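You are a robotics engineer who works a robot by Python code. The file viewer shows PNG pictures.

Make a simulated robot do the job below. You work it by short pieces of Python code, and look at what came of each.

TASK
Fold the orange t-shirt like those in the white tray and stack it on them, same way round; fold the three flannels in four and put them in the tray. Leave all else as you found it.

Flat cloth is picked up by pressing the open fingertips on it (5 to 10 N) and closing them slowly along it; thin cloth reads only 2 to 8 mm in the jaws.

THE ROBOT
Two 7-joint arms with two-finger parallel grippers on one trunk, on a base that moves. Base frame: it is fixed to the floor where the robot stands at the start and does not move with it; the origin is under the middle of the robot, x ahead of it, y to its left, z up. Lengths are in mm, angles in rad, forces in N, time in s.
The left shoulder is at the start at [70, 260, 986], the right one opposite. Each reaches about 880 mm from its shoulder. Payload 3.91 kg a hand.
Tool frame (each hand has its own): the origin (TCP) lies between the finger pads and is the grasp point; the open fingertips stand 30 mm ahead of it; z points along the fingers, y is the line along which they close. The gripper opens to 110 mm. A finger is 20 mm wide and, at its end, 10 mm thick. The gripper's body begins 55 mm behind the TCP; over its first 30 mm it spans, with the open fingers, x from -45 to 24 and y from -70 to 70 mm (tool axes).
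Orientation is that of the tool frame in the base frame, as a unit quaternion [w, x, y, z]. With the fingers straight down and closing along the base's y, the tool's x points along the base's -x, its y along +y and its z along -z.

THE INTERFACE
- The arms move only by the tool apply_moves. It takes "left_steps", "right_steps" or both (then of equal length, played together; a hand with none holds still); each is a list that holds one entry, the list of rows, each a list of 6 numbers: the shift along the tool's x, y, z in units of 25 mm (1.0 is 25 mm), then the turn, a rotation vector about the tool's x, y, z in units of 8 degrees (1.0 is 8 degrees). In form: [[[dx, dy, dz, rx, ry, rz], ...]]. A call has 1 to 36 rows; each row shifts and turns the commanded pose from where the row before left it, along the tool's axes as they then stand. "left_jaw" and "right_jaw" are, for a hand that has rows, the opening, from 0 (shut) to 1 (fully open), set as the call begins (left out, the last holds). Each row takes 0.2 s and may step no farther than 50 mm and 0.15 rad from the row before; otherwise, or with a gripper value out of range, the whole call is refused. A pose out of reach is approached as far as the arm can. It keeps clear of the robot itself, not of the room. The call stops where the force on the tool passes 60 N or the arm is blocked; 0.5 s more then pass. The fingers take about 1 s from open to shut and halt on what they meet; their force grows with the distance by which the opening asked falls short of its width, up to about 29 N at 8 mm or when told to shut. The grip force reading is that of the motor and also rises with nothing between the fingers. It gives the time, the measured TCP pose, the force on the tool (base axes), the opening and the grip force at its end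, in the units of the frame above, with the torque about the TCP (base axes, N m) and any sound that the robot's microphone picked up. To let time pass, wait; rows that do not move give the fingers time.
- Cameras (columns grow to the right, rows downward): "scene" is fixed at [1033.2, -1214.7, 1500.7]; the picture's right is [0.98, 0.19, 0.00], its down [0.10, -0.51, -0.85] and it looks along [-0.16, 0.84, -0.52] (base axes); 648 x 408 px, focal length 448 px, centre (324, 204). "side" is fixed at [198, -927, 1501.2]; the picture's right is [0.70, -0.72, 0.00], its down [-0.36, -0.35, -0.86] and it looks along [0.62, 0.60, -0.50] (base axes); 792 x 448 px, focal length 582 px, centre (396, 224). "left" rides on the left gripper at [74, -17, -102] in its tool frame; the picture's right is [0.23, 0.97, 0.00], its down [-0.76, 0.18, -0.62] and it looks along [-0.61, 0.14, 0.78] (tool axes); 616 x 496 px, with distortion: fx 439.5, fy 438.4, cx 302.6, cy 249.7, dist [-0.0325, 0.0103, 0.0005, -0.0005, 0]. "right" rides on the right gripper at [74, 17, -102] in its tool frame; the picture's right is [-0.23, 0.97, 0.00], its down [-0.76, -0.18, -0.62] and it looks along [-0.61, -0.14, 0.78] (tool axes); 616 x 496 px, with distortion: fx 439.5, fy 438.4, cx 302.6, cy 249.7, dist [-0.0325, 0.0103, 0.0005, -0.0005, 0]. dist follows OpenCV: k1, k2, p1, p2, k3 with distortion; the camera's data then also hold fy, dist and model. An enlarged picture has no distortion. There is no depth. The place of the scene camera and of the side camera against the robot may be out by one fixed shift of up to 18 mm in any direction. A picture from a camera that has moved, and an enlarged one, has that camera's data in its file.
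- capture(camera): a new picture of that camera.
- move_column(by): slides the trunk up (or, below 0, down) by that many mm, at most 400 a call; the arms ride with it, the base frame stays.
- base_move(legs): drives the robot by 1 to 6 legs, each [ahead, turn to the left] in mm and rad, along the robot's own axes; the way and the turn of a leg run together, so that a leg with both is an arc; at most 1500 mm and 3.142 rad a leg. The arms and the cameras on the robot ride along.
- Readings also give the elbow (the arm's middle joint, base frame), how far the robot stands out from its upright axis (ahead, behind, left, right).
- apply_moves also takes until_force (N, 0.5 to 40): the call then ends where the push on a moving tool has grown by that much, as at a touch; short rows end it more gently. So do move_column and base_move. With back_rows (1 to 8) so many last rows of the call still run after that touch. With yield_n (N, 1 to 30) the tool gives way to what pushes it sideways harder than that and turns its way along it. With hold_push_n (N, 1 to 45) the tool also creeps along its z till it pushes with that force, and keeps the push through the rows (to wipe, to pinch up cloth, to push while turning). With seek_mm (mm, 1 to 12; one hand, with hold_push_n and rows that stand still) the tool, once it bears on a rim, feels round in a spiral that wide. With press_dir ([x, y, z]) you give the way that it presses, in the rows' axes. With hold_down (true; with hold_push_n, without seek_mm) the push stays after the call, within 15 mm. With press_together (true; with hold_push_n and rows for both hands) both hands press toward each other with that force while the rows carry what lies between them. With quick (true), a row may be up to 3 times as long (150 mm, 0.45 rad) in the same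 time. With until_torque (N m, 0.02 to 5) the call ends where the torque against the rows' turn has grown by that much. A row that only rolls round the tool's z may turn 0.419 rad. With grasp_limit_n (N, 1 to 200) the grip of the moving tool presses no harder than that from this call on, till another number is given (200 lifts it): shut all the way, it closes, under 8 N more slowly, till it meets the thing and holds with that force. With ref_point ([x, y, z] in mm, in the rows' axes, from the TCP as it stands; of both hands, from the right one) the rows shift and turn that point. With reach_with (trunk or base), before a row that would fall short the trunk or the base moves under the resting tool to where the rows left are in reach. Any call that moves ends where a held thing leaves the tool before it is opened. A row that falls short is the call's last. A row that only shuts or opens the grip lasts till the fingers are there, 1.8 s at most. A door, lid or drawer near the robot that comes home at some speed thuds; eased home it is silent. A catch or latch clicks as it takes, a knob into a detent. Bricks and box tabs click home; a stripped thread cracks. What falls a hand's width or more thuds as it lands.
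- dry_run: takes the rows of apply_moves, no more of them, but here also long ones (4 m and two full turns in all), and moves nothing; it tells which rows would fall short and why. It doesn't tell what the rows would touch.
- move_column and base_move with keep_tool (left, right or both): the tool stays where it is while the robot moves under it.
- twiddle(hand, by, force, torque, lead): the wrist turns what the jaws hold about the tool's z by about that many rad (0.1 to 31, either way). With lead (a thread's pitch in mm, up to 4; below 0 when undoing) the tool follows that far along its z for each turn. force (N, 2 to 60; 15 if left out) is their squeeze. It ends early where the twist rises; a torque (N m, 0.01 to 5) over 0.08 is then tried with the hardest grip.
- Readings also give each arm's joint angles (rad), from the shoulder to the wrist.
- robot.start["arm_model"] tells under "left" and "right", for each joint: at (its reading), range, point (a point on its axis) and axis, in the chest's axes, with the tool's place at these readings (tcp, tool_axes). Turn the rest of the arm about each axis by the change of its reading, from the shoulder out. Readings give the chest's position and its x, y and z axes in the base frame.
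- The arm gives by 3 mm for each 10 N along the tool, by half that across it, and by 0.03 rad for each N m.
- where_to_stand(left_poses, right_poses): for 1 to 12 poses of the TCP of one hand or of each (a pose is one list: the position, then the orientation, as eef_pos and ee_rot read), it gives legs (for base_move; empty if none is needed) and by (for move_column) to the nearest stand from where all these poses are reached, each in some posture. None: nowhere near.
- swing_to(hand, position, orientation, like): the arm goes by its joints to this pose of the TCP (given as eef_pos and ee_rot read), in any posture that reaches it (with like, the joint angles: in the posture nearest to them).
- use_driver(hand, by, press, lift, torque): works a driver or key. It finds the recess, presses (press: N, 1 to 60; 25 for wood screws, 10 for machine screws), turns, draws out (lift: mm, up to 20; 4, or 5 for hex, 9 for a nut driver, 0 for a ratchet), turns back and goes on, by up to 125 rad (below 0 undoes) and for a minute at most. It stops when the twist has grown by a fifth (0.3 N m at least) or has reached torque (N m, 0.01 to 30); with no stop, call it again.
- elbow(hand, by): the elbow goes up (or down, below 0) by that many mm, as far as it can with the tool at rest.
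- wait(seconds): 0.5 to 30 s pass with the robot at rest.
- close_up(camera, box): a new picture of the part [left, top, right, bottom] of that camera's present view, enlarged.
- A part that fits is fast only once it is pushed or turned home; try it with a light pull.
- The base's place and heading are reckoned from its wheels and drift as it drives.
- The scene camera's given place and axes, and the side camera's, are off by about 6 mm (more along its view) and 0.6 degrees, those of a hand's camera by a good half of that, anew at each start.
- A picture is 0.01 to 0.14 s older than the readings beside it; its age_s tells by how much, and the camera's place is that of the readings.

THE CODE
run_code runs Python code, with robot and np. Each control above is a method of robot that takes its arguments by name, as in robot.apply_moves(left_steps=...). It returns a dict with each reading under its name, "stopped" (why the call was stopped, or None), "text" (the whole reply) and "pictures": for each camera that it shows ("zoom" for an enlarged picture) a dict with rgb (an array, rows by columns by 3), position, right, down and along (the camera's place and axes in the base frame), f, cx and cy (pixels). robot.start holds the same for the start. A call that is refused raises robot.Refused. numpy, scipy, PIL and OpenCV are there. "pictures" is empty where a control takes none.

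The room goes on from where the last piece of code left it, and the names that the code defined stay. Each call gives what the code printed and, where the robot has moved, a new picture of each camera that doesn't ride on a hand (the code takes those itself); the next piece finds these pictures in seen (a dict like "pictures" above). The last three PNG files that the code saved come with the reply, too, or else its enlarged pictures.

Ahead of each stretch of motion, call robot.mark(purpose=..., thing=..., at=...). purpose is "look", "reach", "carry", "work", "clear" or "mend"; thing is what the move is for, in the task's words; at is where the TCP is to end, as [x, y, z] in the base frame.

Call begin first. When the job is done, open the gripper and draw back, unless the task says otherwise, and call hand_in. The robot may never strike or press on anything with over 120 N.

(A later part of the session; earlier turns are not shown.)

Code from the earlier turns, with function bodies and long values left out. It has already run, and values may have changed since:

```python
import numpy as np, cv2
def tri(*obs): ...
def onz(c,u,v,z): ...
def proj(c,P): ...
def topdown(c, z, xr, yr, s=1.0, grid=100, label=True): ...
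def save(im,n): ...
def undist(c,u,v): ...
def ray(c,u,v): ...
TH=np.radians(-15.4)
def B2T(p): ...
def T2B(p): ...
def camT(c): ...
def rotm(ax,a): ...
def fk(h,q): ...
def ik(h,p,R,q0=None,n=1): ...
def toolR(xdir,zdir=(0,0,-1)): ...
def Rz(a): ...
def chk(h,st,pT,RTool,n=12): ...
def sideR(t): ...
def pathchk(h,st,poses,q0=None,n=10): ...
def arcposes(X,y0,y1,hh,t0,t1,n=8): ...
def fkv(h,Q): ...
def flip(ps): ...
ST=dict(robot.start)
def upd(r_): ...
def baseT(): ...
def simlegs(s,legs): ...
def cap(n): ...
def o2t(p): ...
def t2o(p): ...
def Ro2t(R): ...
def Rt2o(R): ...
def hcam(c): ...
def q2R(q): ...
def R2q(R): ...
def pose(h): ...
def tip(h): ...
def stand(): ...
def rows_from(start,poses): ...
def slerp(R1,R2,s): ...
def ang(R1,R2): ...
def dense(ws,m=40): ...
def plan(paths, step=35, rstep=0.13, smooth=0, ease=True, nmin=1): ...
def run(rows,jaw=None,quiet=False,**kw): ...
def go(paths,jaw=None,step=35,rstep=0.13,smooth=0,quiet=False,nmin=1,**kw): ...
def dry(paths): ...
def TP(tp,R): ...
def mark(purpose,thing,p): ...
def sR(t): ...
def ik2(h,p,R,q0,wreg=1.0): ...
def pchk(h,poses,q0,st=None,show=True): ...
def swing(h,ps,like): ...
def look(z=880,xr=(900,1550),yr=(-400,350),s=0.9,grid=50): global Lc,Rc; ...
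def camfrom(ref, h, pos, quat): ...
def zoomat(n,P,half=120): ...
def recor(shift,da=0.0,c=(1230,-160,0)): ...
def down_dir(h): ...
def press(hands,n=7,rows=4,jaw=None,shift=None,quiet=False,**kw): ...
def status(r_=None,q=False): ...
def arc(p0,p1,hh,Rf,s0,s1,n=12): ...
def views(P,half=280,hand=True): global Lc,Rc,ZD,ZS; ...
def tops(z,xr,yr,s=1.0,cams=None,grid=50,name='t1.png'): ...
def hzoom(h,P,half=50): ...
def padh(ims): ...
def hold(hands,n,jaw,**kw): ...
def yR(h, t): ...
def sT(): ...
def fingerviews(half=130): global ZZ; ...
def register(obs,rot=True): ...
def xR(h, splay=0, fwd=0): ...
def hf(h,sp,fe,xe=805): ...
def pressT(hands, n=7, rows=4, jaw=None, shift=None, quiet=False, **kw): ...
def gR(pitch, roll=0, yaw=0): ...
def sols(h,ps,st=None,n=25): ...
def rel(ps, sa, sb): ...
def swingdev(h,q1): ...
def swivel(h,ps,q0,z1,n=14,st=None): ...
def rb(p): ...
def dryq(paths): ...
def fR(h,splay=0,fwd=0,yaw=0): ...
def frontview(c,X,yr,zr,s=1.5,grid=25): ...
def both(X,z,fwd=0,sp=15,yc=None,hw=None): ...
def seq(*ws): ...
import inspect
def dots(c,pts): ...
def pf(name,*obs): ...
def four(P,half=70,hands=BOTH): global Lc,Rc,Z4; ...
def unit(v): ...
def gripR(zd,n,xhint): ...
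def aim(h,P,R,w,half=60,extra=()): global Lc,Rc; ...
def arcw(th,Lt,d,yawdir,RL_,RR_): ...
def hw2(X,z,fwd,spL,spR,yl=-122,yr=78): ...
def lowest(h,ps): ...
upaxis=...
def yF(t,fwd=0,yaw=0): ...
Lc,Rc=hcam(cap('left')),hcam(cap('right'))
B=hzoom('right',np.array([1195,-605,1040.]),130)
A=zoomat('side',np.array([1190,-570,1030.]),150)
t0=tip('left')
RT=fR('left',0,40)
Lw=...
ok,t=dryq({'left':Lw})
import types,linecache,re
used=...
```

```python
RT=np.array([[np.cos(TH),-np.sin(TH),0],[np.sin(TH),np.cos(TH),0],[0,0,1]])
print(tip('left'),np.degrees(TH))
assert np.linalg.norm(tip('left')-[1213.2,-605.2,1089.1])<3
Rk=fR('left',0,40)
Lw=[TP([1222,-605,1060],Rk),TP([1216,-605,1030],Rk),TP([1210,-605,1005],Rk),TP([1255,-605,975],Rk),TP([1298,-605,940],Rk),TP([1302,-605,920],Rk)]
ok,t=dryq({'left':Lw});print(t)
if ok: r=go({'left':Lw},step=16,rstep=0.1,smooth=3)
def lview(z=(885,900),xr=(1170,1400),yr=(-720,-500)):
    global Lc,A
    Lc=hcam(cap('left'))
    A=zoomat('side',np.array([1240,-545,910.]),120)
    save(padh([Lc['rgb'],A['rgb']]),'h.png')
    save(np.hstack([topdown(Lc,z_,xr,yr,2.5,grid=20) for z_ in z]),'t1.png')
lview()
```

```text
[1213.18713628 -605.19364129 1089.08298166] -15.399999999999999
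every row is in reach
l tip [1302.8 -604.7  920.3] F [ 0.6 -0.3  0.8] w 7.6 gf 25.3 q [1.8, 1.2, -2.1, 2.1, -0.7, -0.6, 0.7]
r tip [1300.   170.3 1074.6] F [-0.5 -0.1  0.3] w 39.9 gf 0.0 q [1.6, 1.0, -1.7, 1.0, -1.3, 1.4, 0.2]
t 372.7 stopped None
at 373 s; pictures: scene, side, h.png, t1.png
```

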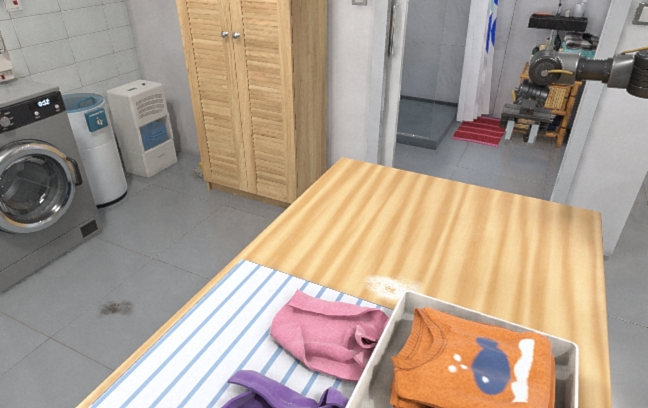

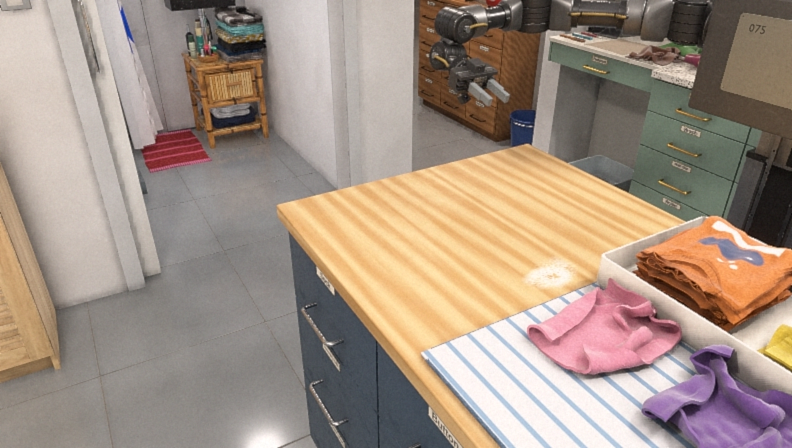

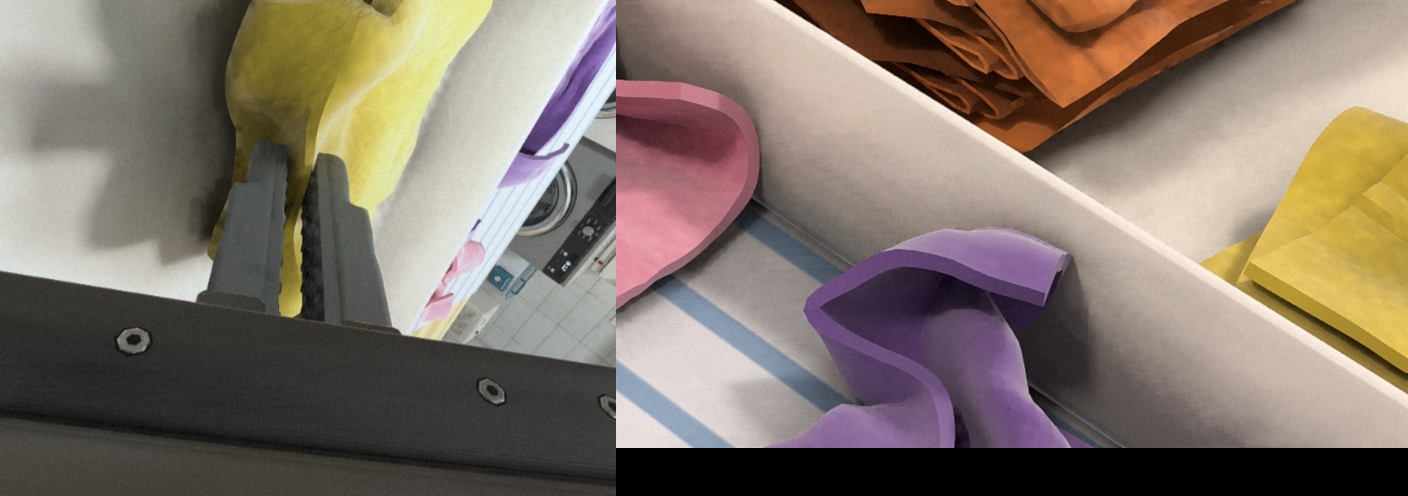

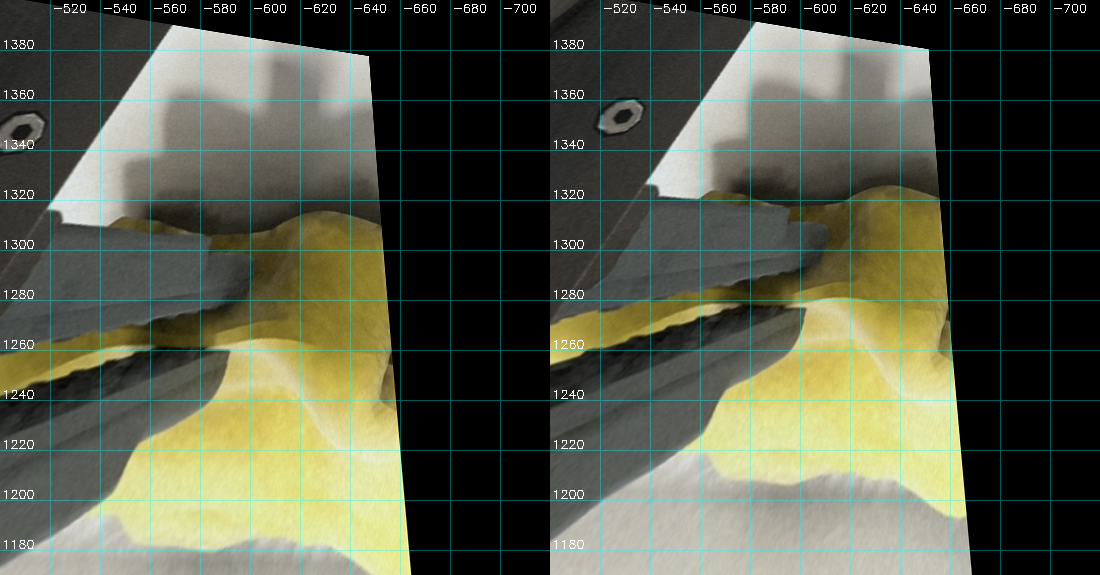

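```python
r=go({'left':[TP([1293,-605,916],Rk)]},step=8,quiet=True)
mark('clear','folded yellow flannel',TP([1300,-605,1060],fR('left',0,20))[0])
r=go({'left':[TP(tip('left')+4*upaxis(Rk),Rk)]},jaw=24,nmin=2,quiet=True)
r=go({'left':[TP(tip('left')+[30,0,30],Rk),TP([1320,-605,1010],fR('left',0,32)),TP([1260,-600,1075],fR('left',0,25))]},step=25,smooth=4)
lview(z=(890,905))
```

```text
l tip [1260.4 -599.7 1076. ] F [ 0.2 -0.6  0.4] w 23.8 gf 0.0 q [2.2, 0.9, -2.0, 1.8, -1.2, -0.0, 0.9]
r tip [1299.9  170.4 1074.5] F [-0.1  0.2  0.4] w 39.9 gf 0.1 q [1.6, 1.0, -1.7, 1.0, -1.3, 1.4, 0.2]
t 376.8 stopped None
at 377 s; pictures: scene, side, h.png, t1.png
```

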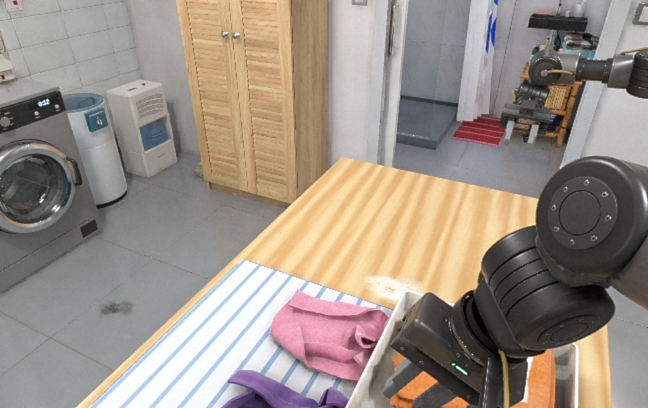

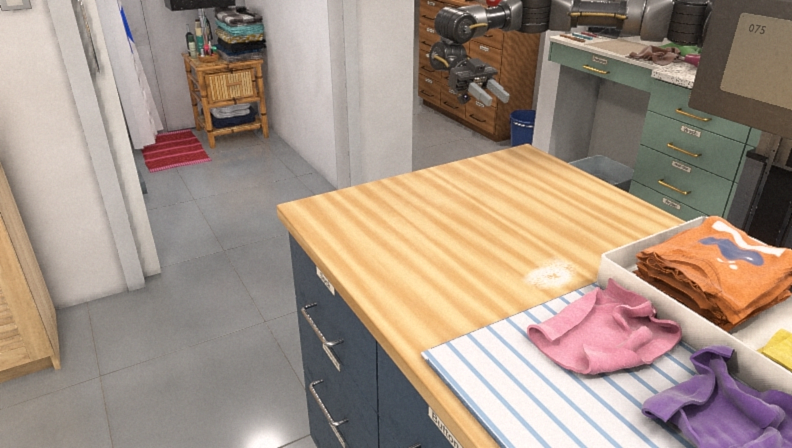

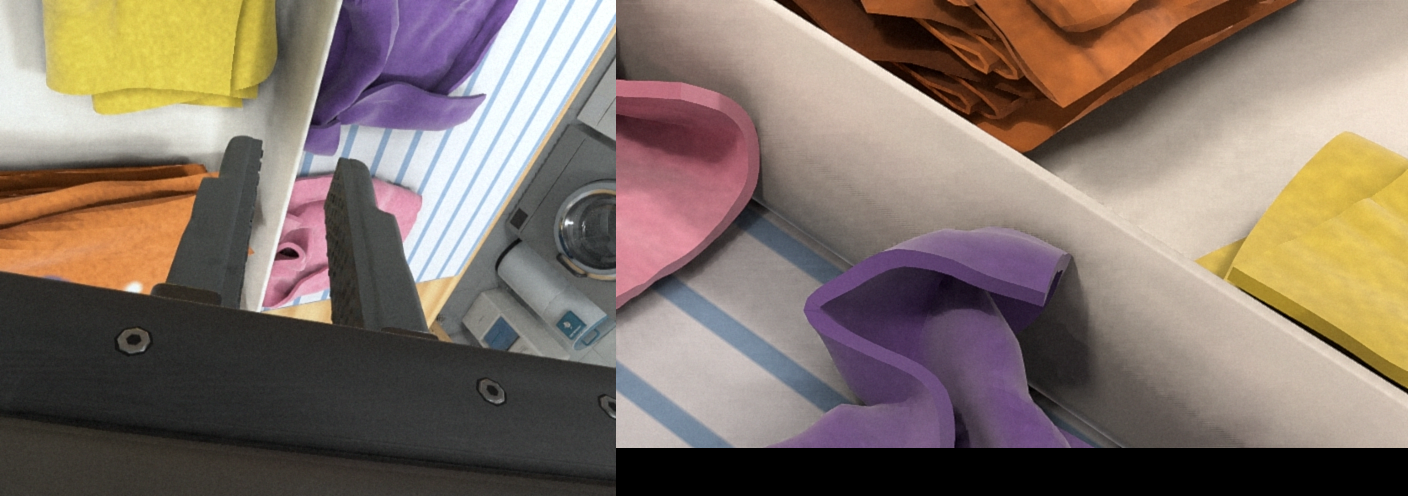

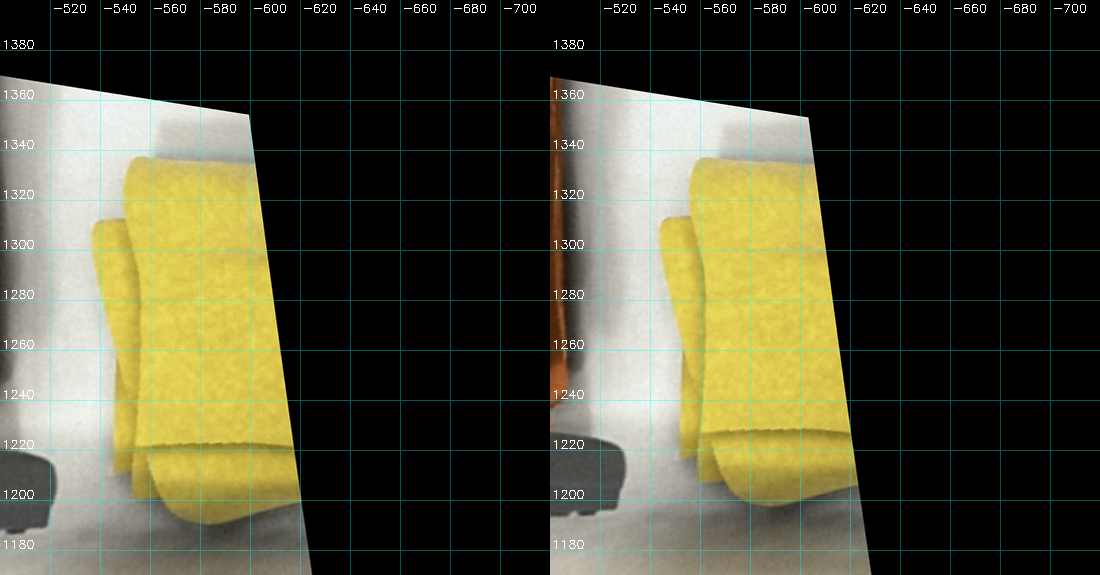

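```python
FS=zoomat('scene',np.array([1070,-470,890.]),200);FD=zoomat('side',np.array([1080,-490,890.]),220)
save(cv2.resize(FS['rgb'],None,fx=2,fy=2,interpolation=cv2.INTER_CUBIC),'a.png');save(cv2.resize(FD['rgb'],None,fx=2,fy=2,interpolation=cv2.INTER_CUBIC),'b.png')
FH=hcam(robot.close_up(camera='left',box=[260,0,560,242])['pictures']['zoom']);save(cv2.resize(FH['rgb'],None,fx=2,fy=2,interpolation=cv2.INTER_CUBIC),'c.png')
```

```text
at 377 s; pictures: a.png, b.png, c.png
```

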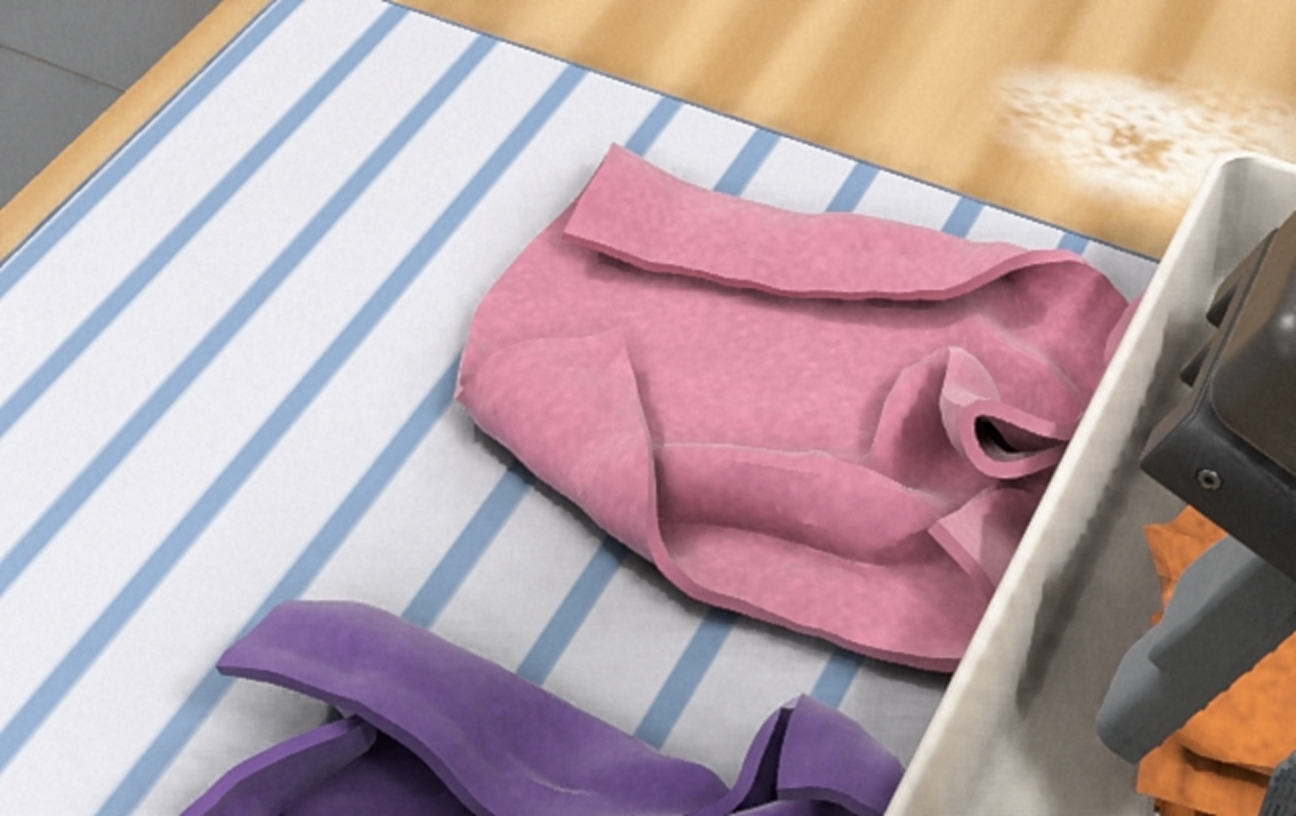

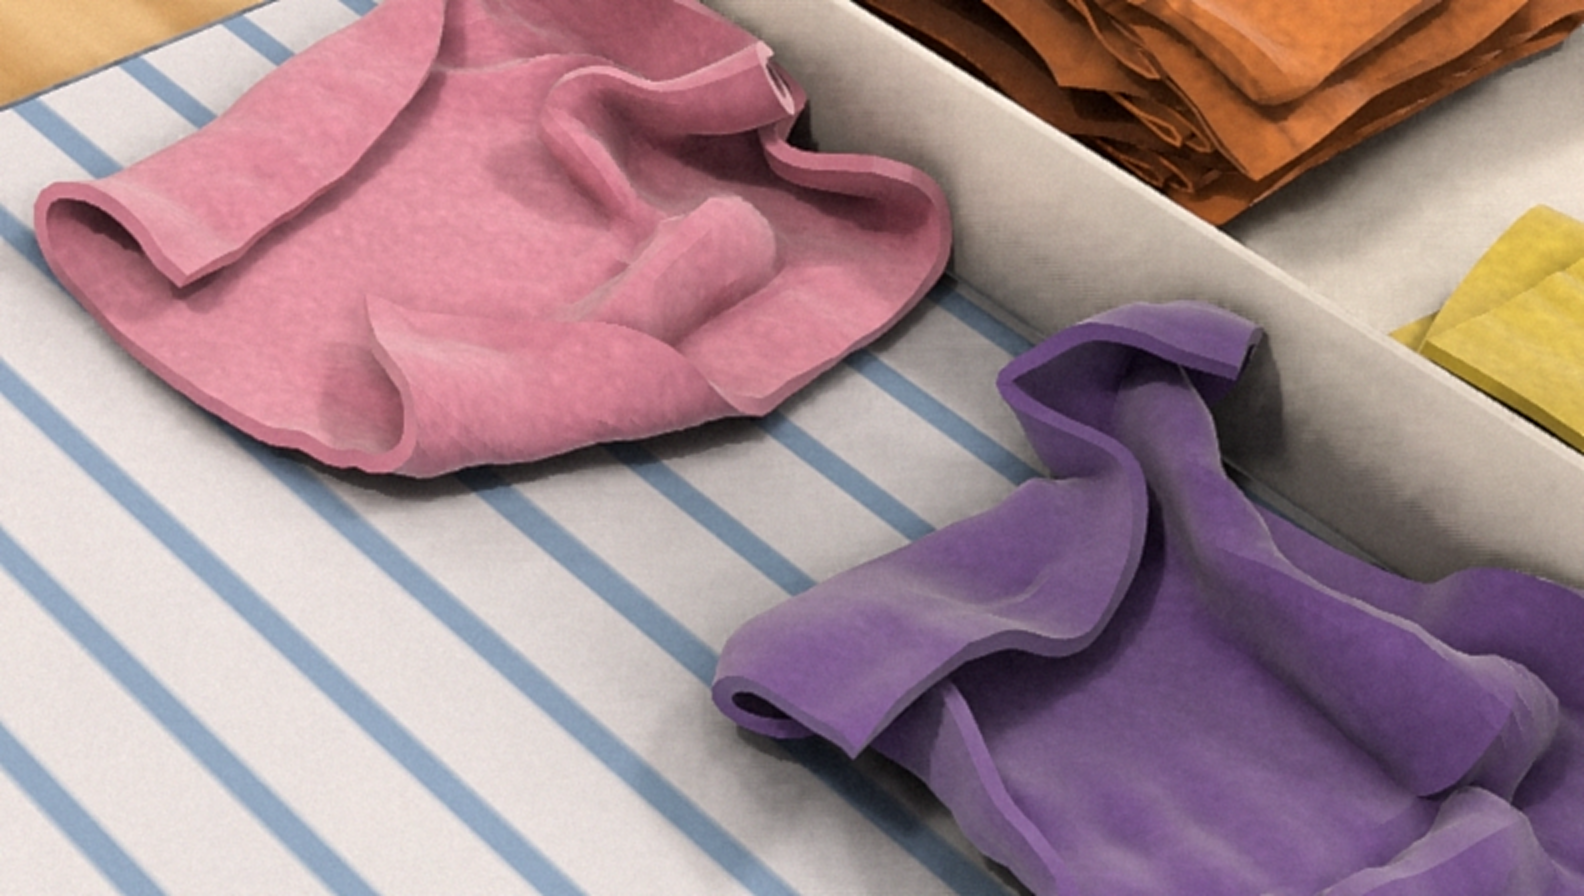

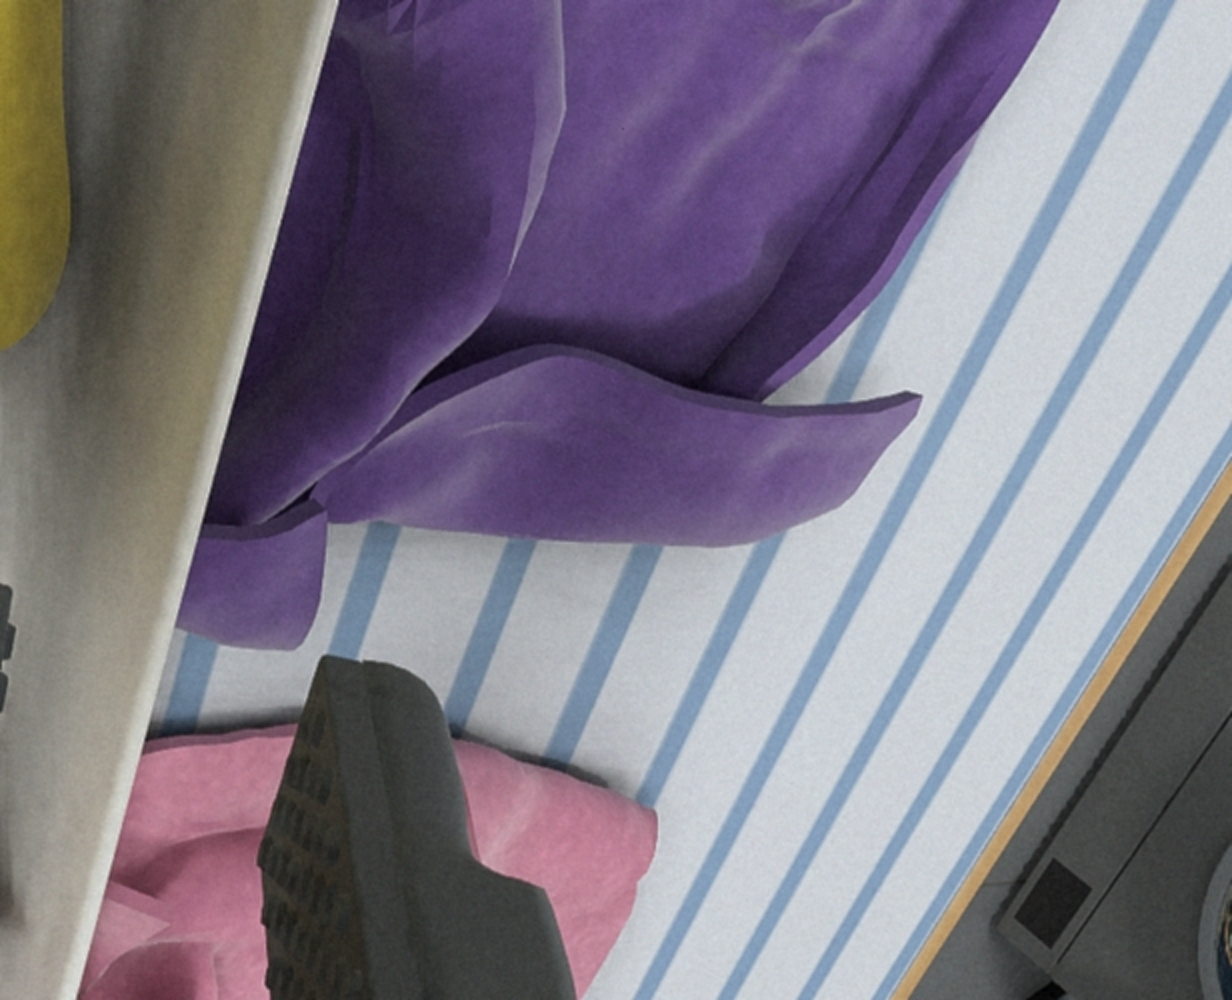

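```python
def p2(nm,a,b,c=None):
    o=[(FS,a[0]/2,a[1]/2),(FD,b[0]/2,b[1]/2)]
    if c: o.append((FH,c[0]/2,c[1]/2))
    return pf(nm,*o)
def epi(cA,uvA,cB,poly):
    # best match of a point in cA on a polyline in cB
    best=None
    for a,b in zip(poly[:-1],poly[1:]):
        for s in np.linspace(0,1,21):
            q=np.array(a)*(1-s)+np.array(b)*s;p,e=tri((cA,*uvA),(cB,*q))
            if best is None or e[0]<best[1]: best=(p.round(0),e[0],q.round(0))
    return best
p2('P3',(622,330),(367,295))
H2=lambda L:[(a/2,b/2) for a,b in L]
for uv in((590,338),(540,340),(490,355),(460,390)): print('a',uv,epi(FS,(uv[0]/2,uv[1]/2),FD,H2([(367,295),(378,345),(405,390),(412,440),(395,470)])))
for uv in((634,375),(650,440),(657,520),(690,595)): print('b',uv,epi(FS,(uv[0]/2,uv[1]/2),FD,H2([(367,295),(440,312),(560,320),(630,325),(700,370),(755,412)])))
p2('P1',(565,235),(183,285))
p2('V1',(218,670),(856,755),(921,395))
for uv in((800,408),(700,388),(550,348),(420,395)): print('V1 edge+X',uv,epi(FH,(uv[0]/2,uv[1]/2),FD,H2([(856,755),(920,690),(975,650),(1020,645),(1060,655),(1100,630),(1140,540),(1140,470)])))
print('V1 other',epi(FH,(850/2,495/2),FD,H2([(856,755),(790,710),(740,680),(715,685)])))
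```

```text
P3 [1023. -401.  899.] [1.6, 1.6]
a (590, 338) (array([1016., -409.,  902.]), 0.0, array([185., 154.]))
a (540, 340) (array([1005., -421.,  907.]), 0.0, array([188., 168.]))
a (490, 355) (array([ 996., -435.,  910.]), 0.0, array([198., 187.]))
a (460, 390) (array([ 992., -446.,  903.]), 0.1, array([205., 215.]))
b (634, 375) (array([1033., -412.,  896.]), 0.0, array([211., 154.]))
b (650, 440) (array([1053., -438.,  903.]), 0.0, array([280., 160.]))
b (657, 520) (array([1069., -462.,  902.]), 0.0, array([341., 179.]))
b (690, 595) (array([1084., -471.,  888.]), 0.0, array([371., 201.]))
P1 [ 985. -374.  899.] [2.3, 2.3]
V1 [ 991. -573.  914.] [5.4, 1.6, 6.3]
V1 edge+X (800, 408) (array([1039., -579.,  925.]), 0.0, array([522., 326.]))
V1 edge+X (700, 388) (array([1061., -578.,  919.]), 0.2, array([549., 316.]))
V1 edge+X (550, 348) (array([1083., -573.,  898.]), 3.7, array([550., 315.]))
V1 edge+X (420, 395) (array([1094., -556.,  874.]), 0.0, array([525., 326.]))
V1 other (array([ 993., -554.,  909.]), 0.1, array([395., 355.]))
at 377 s; pictures: none, as the robot has not moved
```

```python
Lc,Rc=hcam(cap('left')),hcam(cap('right'))
A=zoomat('side',np.array([1150,-370,910.]),100);B=zoomat('scene',np.array([1150,-380,910.]),100)
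C=hzoom('left',np.array([1150,-370,910.]),90);E=hzoom('right',np.array([1130,-370,910.]),110)
save(padh([B['rgb'],A['rgb']]),'z.png');save(padh([C['rgb'],E['rgb']]),'h.png')
```

```text
at 377 s; pictures: z.png, h.png
```

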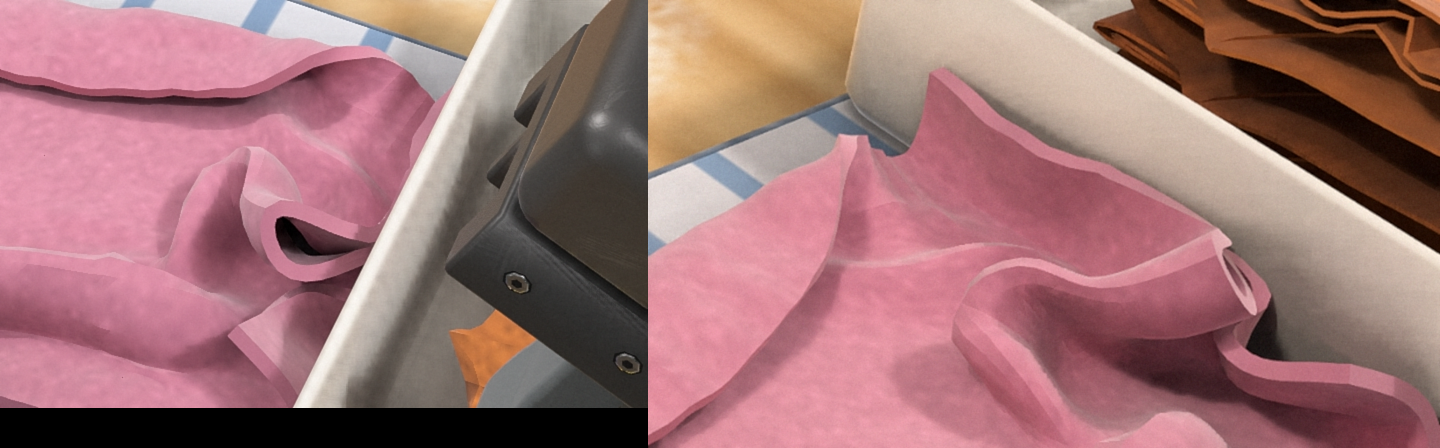

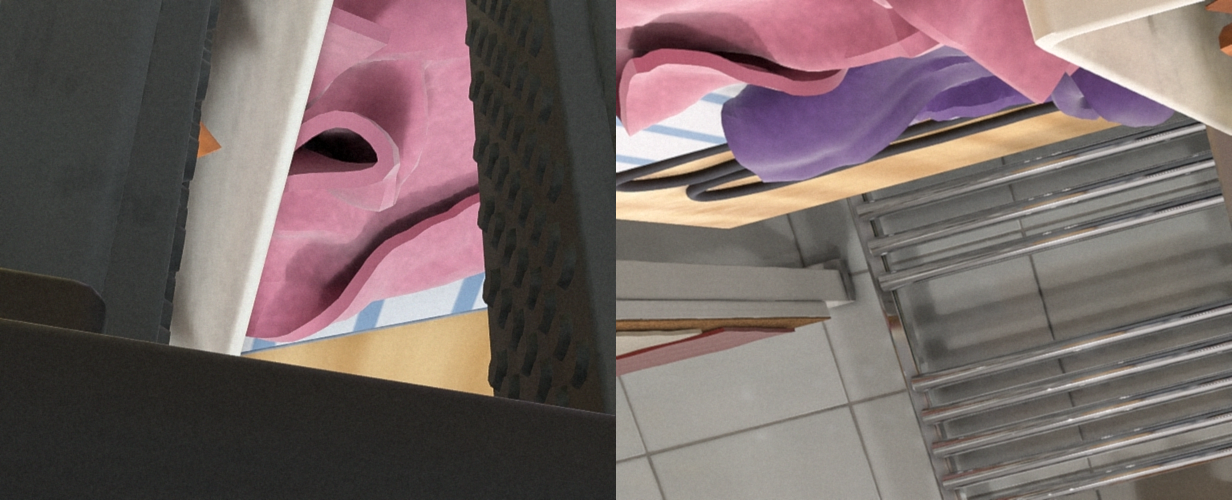

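```python
pf('P4',(B,229,335),(C,386,43));pf('P4s',(B,229,335),(A,1215-648,338))
print('edge1',epi(B,(290,392),A,[(567,340),(590,375),(640,380),(730,380),(780,430)]))
print('edge2',epi(C,(318,95),B,[(229,335),(265,310),(300,292),(340,285)]))
print('wall',onz(C,296,140,942).round(0),onz(B,374,250,942).round(0))
```

```text
P4 [1145. -444.  914.] [3.4, 3.4]
P4s [1143. -428.  911.] [7.3, 7.3]
edge1 (array([1167., -448.,  912.]), 0.1, array([730., 380.]))
edge2 (array([1139., -399.,  876.]), 0.1, array([260., 314.]))
wall [1183. -444.  942.] [1177. -418.  942.]
at 377 s; pictures: none, as the robot has not moved
```

```python
RG=yF(-10,33);print(RG.round(2))
G=np.array([1016,-411,893.])
Lw=[TP([1160,-510,1040],slerp(pose('left')[1],RG,0.55)),TP(G-55*RG[:,2],RG)]
pchk('left',Lw+[TP(G,RG),TP([1040,-400,1100],yF(-5,45)),TP([1100,-300,1290],yF(0,52)),TP([1220,-150,1245],yF(5,50))],ST['left_joint angles'])
ok,t=dryq({'left':Lw+[TP(G,RG),TP(G+[0,-12,-2],RG)]});print(t)
```

```text
[[-0.84 -0.09 -0.54]
 [ 0.    0.98 -0.17]
 [ 0.54 -0.15 -0.83]]
left [1174 -506 1066] 0.0 [ 2.02  0.5  -2.16  1.53 -1.07 -0.06  0.17] elbow [1465 -624 1363]
left [1062 -396  963] 0.0 [ 1.66  0.06 -2.12  0.77 -0.96 -0.09 -0.71] elbow [1401 -461 1244]
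left [1032 -406  918] 0.4 [ 1.49 -0.12 -2.48  0.3  -0.77  0.28 -0.67] elbow [1410 -399 1174]
left [1061 -397 1121] 0.0 [ 1.96  0.21 -2.12  1.14 -0.92 -0.17 -0.57] elbow [1427 -519 1353]
left [1124 -300 1308] 0.0 [ 2.31  0.1  -2.08  1.27 -1.02 -0.01 -0.36] elbow [1490 -475 1472]
left [1243 -153 1264] 0.0 [ 2.41 -0.12 -1.99  1.56 -1.06 -0.04  0.1 ] elbow [1522 -389 1495]
every row is in reach
at 377 s; pictures: scene, side
```

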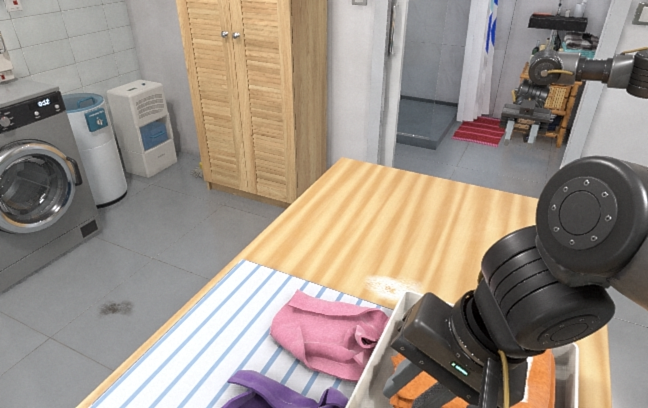

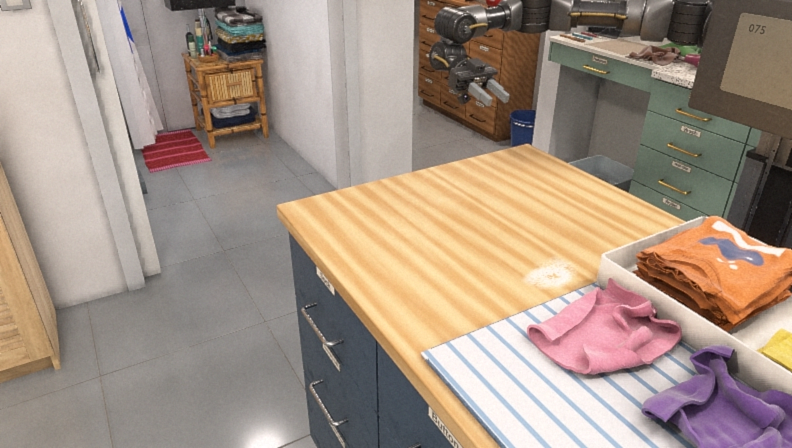

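```python
RG=yF(-10,36)
G=np.array([1016,-411,893.])
Lw=[TP([1160,-510,1040],slerp(pose('left')[1],RG,0.55)),TP(G-48*RG[:,2],RG)]
mark('reach','pink flannel corner',TP(G,RG)[0])
r=go({'left':Lw},jaw=32,step=35,rstep=0.14,smooth=6)
four(np.array([1025,-415,900.]),55,hands=[])
c,im=aim('left',G,RG,32,60,[(1023,-401,899)]);save(im,'h.png')
```

```text
l tip [1043.2 -403.5  929.2] F [ 0.1 -0.8  0.7] w 31.7 gf 0.0 q [1.6, 0.1, -2.2, 0.8, -0.9, -0.2, -0.7]
r tip [1299.9  170.5 1074.5] F [-0.4 -0.   0.5] w 39.9 gf 0.1 q [1.6, 1.0, -1.7, 1.0, -1.3, 1.4, 0.2]
t 380.0 stopped None
{'scene': (408, 648), 'side': (448, 792)}
at 380 s; pictures: scene, side, z.png, h.png
```

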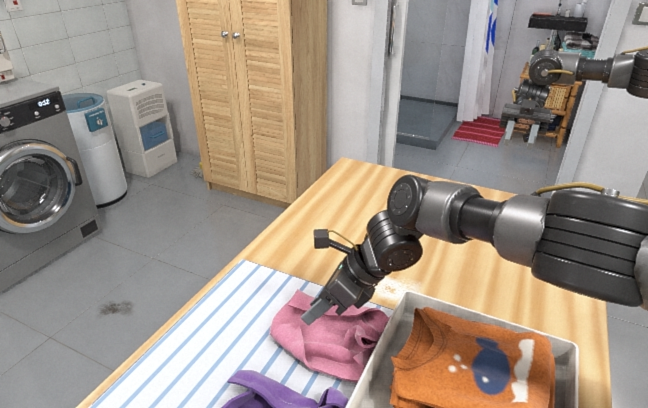

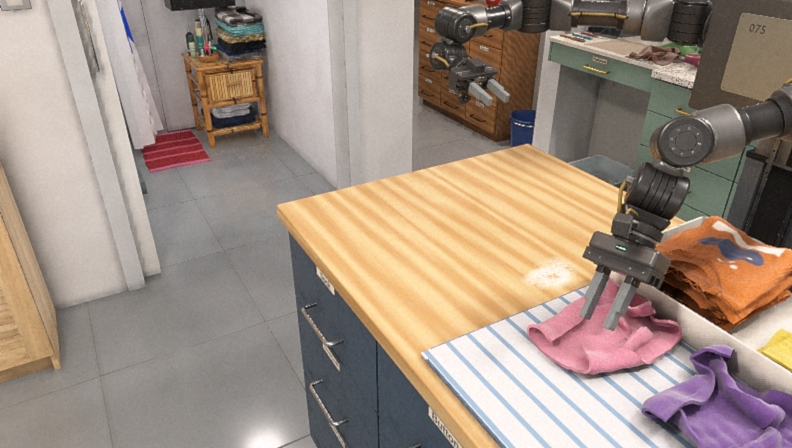

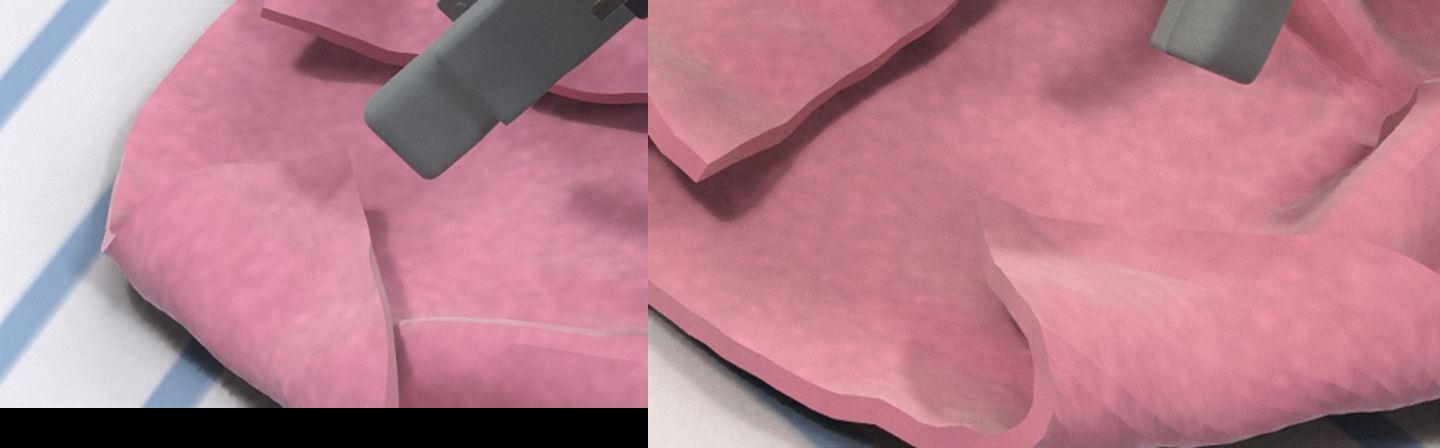

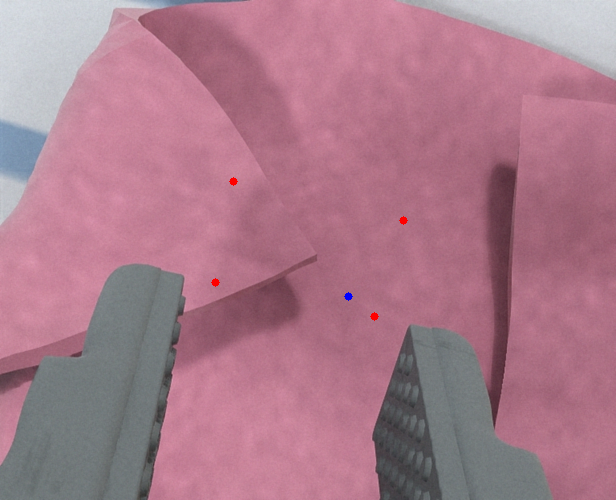

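```python
Pc=pf('P3 fixed',(Z4['scene'],349,148),(Z4['side'],977-648,193))
w=ST['left_gripper_width']/2+10;p,R=pose('left');tp=tip('left')
fo=tp-w*R[:,1]*np.sign(R[1,1])+10*R[:,0];fi=tp-w*R[:,1]*np.sign(R[1,1])-10*R[:,0]
a=pf('finger far',(Z4['scene'],364,116),(Z4['side'],1166-648,53));b=pf('finger near',(Z4['scene'],432,181),(Z4['side'],1254-648,86))
print(fo.round(0),fi.round(0));off=((fo-a)+(fi-b))/2;print('offset',off.round(1),'corner',(Pc+off).round(0))
print([onz(c,317,257,z_).round(0) for z_ in(890,895,900)])
```

```text
P3 fixed [1023. -401.  899.] [1.8, 1.8]
finger far [1039. -420.  936.] [0.4, 0.4]
finger near [1056. -425.  927.] [2.3, 2.3]
[1038. -429.  939.] [1054. -429.  927.]
offset [-1.5 -6.2  1.6] corner [1021. -407.  901.]
[array([1016., -409.,  890.]), array([1017., -409.,  895.]), array([1018., -409.,  900.])]
at 380 s; pictures: none, as the robot has not moved
```

```python
G=np.array([1012,-420,895.5])
r=go({'left':[TP(G-15*RG[:,2],RG)]},step=20,quiet=True)
r=go({'left':[TP(G+[0,0,-4],RG)]},step=5,until_force=2.0)
four(np.array([1018,-420,897.]),50,hands=['left'])
```

```text
l tip [1014.  -419.4  894.8] F [ 0.  -0.8  2.7] w 31.7 gf 0.1 q [1.5, -0.0, -2.2, 0.4, -0.8, -0.0, -0.9]
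r tip [1300.3  170.7 1074.5] F [-0.2 -0.3  0.5] w 39.9 gf 0.0 q [1.6, 1.0, -1.7, 1.0, -1.3, 1.4, 0.2]
t 382.7 stopped stopped in row 5 (left hand): the force on the tool changed by as much as was asked; the commanded pose now lies on the row's line, as far along as the tool got | stopped in row 5 (left hand): the force on the tool changed by as much as was asked; the commanded pose now lies on the row's line, as far along as the tool got
{'scene': (408, 648), 'side': (448, 792), 'left': (500, 616)}
at 383 s; pictures: scene, side, z.png, h.png
```

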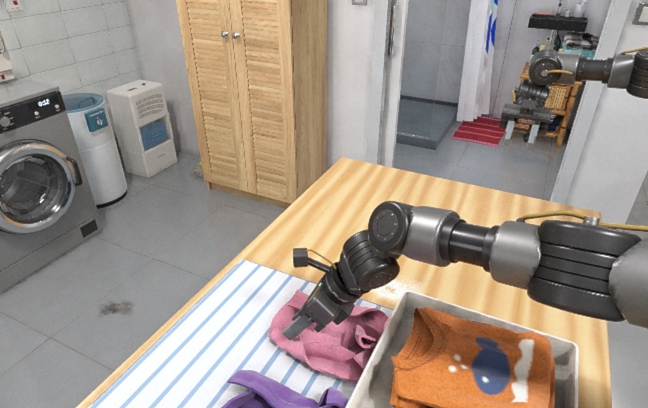

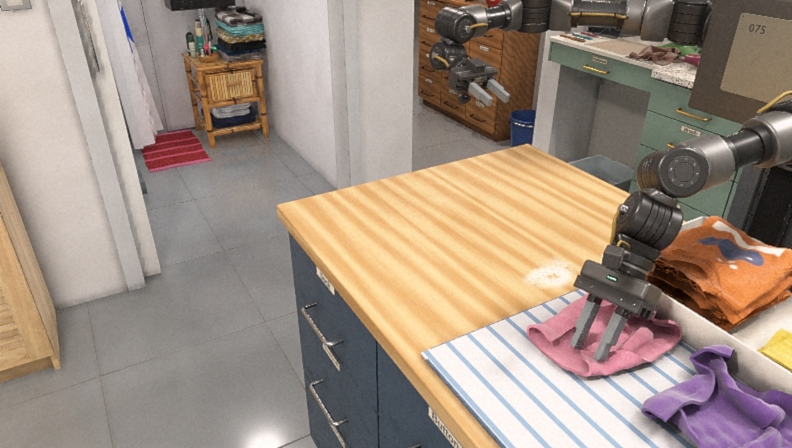

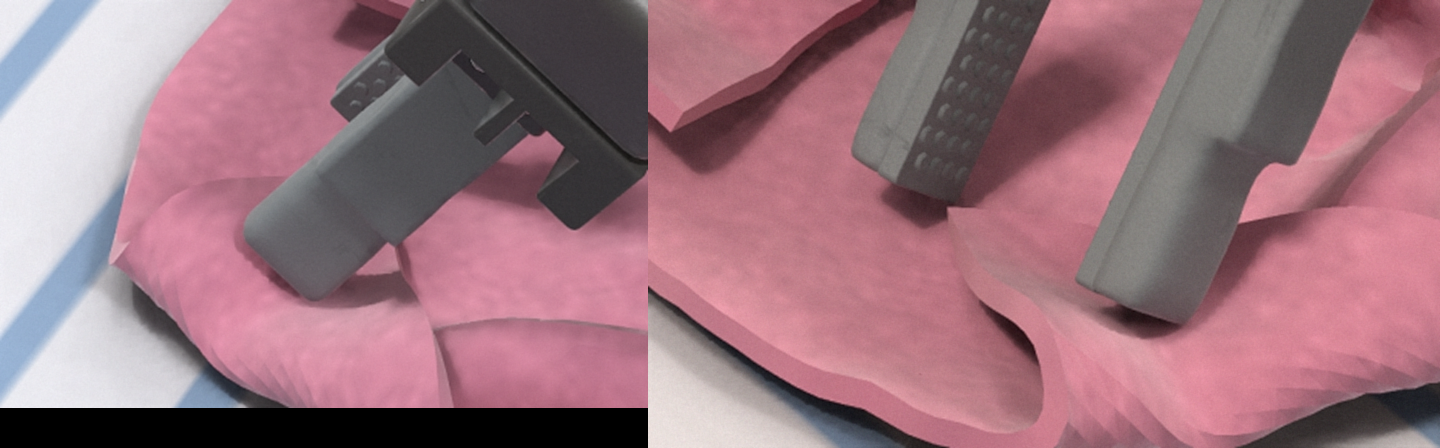

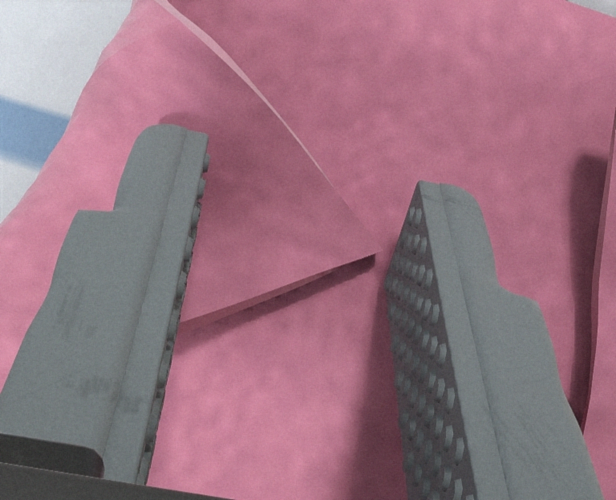

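```python
t0=tip('left');uy=RG[:,1]*np.sign(RG[1,1])
for d,j in((6,20),(11.5,9),(14,0)):
    q=t0-d*uy*[1,1,0]+[1,0,-0.7+d*0.08]
    r=go({'left':[TP(q,RG)]},jaw=j,nmin=2,quiet=(j>0))
r=hold(['left'],1,0)
four(np.array([1018,-425,897.]),50,hands=['left'])
```

```text
l tip [1016.5 -433.1  895. ] F [ 0.2 -0.3  1. ] w 2.6 gf 29.9 q [1.5, 0.0, -2.1, 0.5, -0.8, -0.1, -0.8]
r tip [1299.9  170.6 1074.5] F [-0.3 -0.4  0.4] w 39.9 gf 0.0 q [1.6, 1.0, -1.7, 1.0, -1.3, 1.4, 0.2]
t 385.8 stopped None
l tip [1016.3 -433.   895.2] F [ 0.4 -0.4  1.1] w 2.6 gf 29.1 q [1.5, 0.0, -2.1, 0.5, -0.8, -0.1, -0.8]
r tip [1299.9  170.6 1074.5] F [-0.4 -0.2  0.5] w 39.9 gf 0.0 q [1.6, 1.0, -1.7, 1.0, -1.3, 1.4, 0.2]
t 386.3 stopped None | left_mean force: [0.2, -0.44, 1.04] / right_mean force: [-0.39, -0.17, 0.39]
{'scene': (408, 648), 'side': (448, 792), 'left': (500, 616)}
at 386 s; pictures: scene, side, z.png, h.png
```

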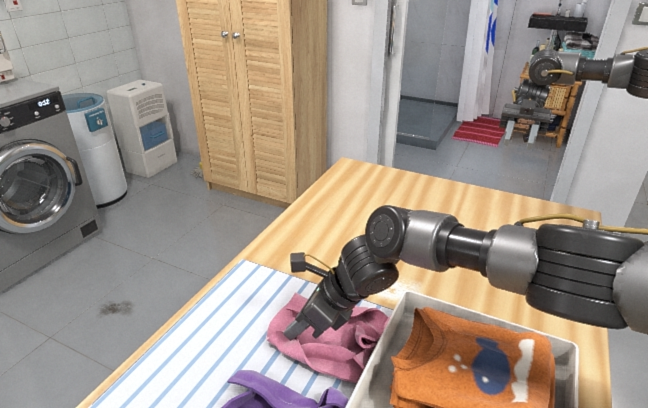

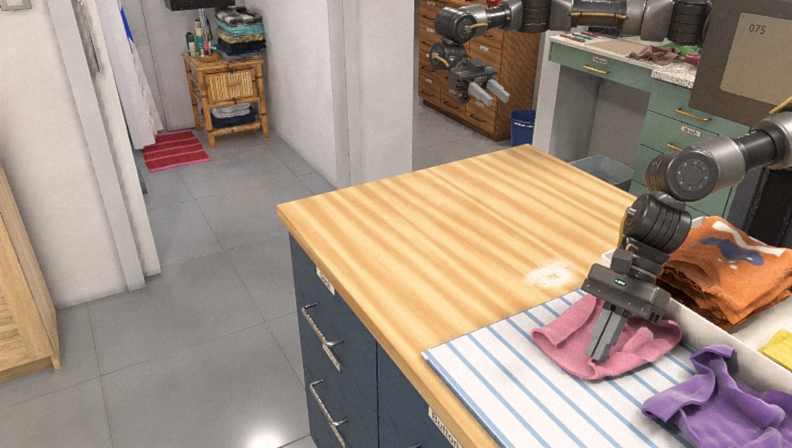

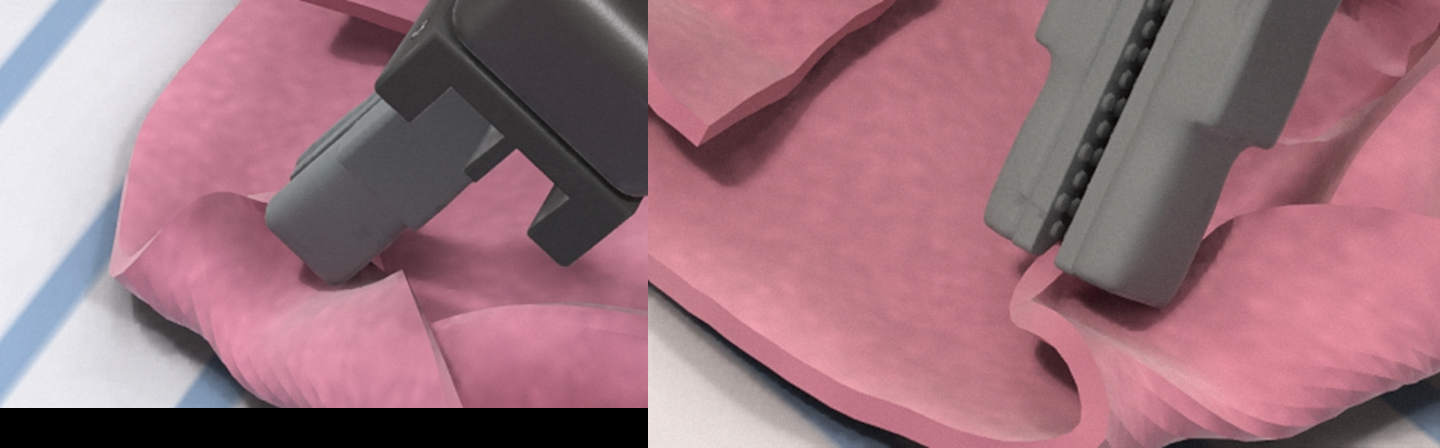

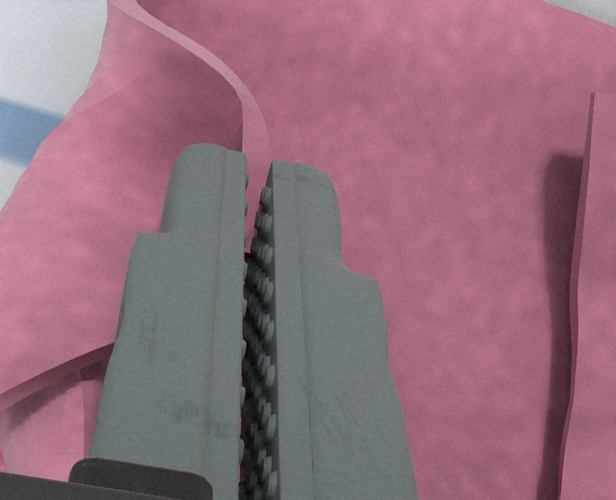

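```python
Lp=[TP([1025,-430,990],RG),TP([1045,-415,1150],yF(-5,45)),TP([1075,-350,1280],yF(0,52)),TP([1130,-200,1280],yF(3,52)),TP([1230,-130,1250],yF(5,48))]
ok,t=dryq({'left':Lp});print(t)
if ok:
    mark('carry','pink flannel',Lp[-1][0])
    r=go({'left':Lp},step=30,smooth=10)
    robot.wait(seconds=1.5)
four(np.array([1230,-130,1090.]),220,hands=['left','right'])
```

```text
every row is in reach
l tip [1230.3 -131.9 1250.9] F [ 1.2 -1.1  0.8] w 2.3 gf 29.0 q [2.3, -0.1, -1.8, 1.5, -1.2, -0.1, 0.0]
r tip [1299.7  170.4 1074.4] F [-0.6 -0.4  0.4] w 39.9 gf 0.1 q [1.6, 1.0, -1.7, 1.0, -1.3, 1.4, 0.2]
t 391.7 stopped None
{'scene': (408, 648), 'side': (448, 792), 'left': (500, 616), 'right': (500, 616)}
at 393 s; pictures: scene, side, z.png, h.png
```

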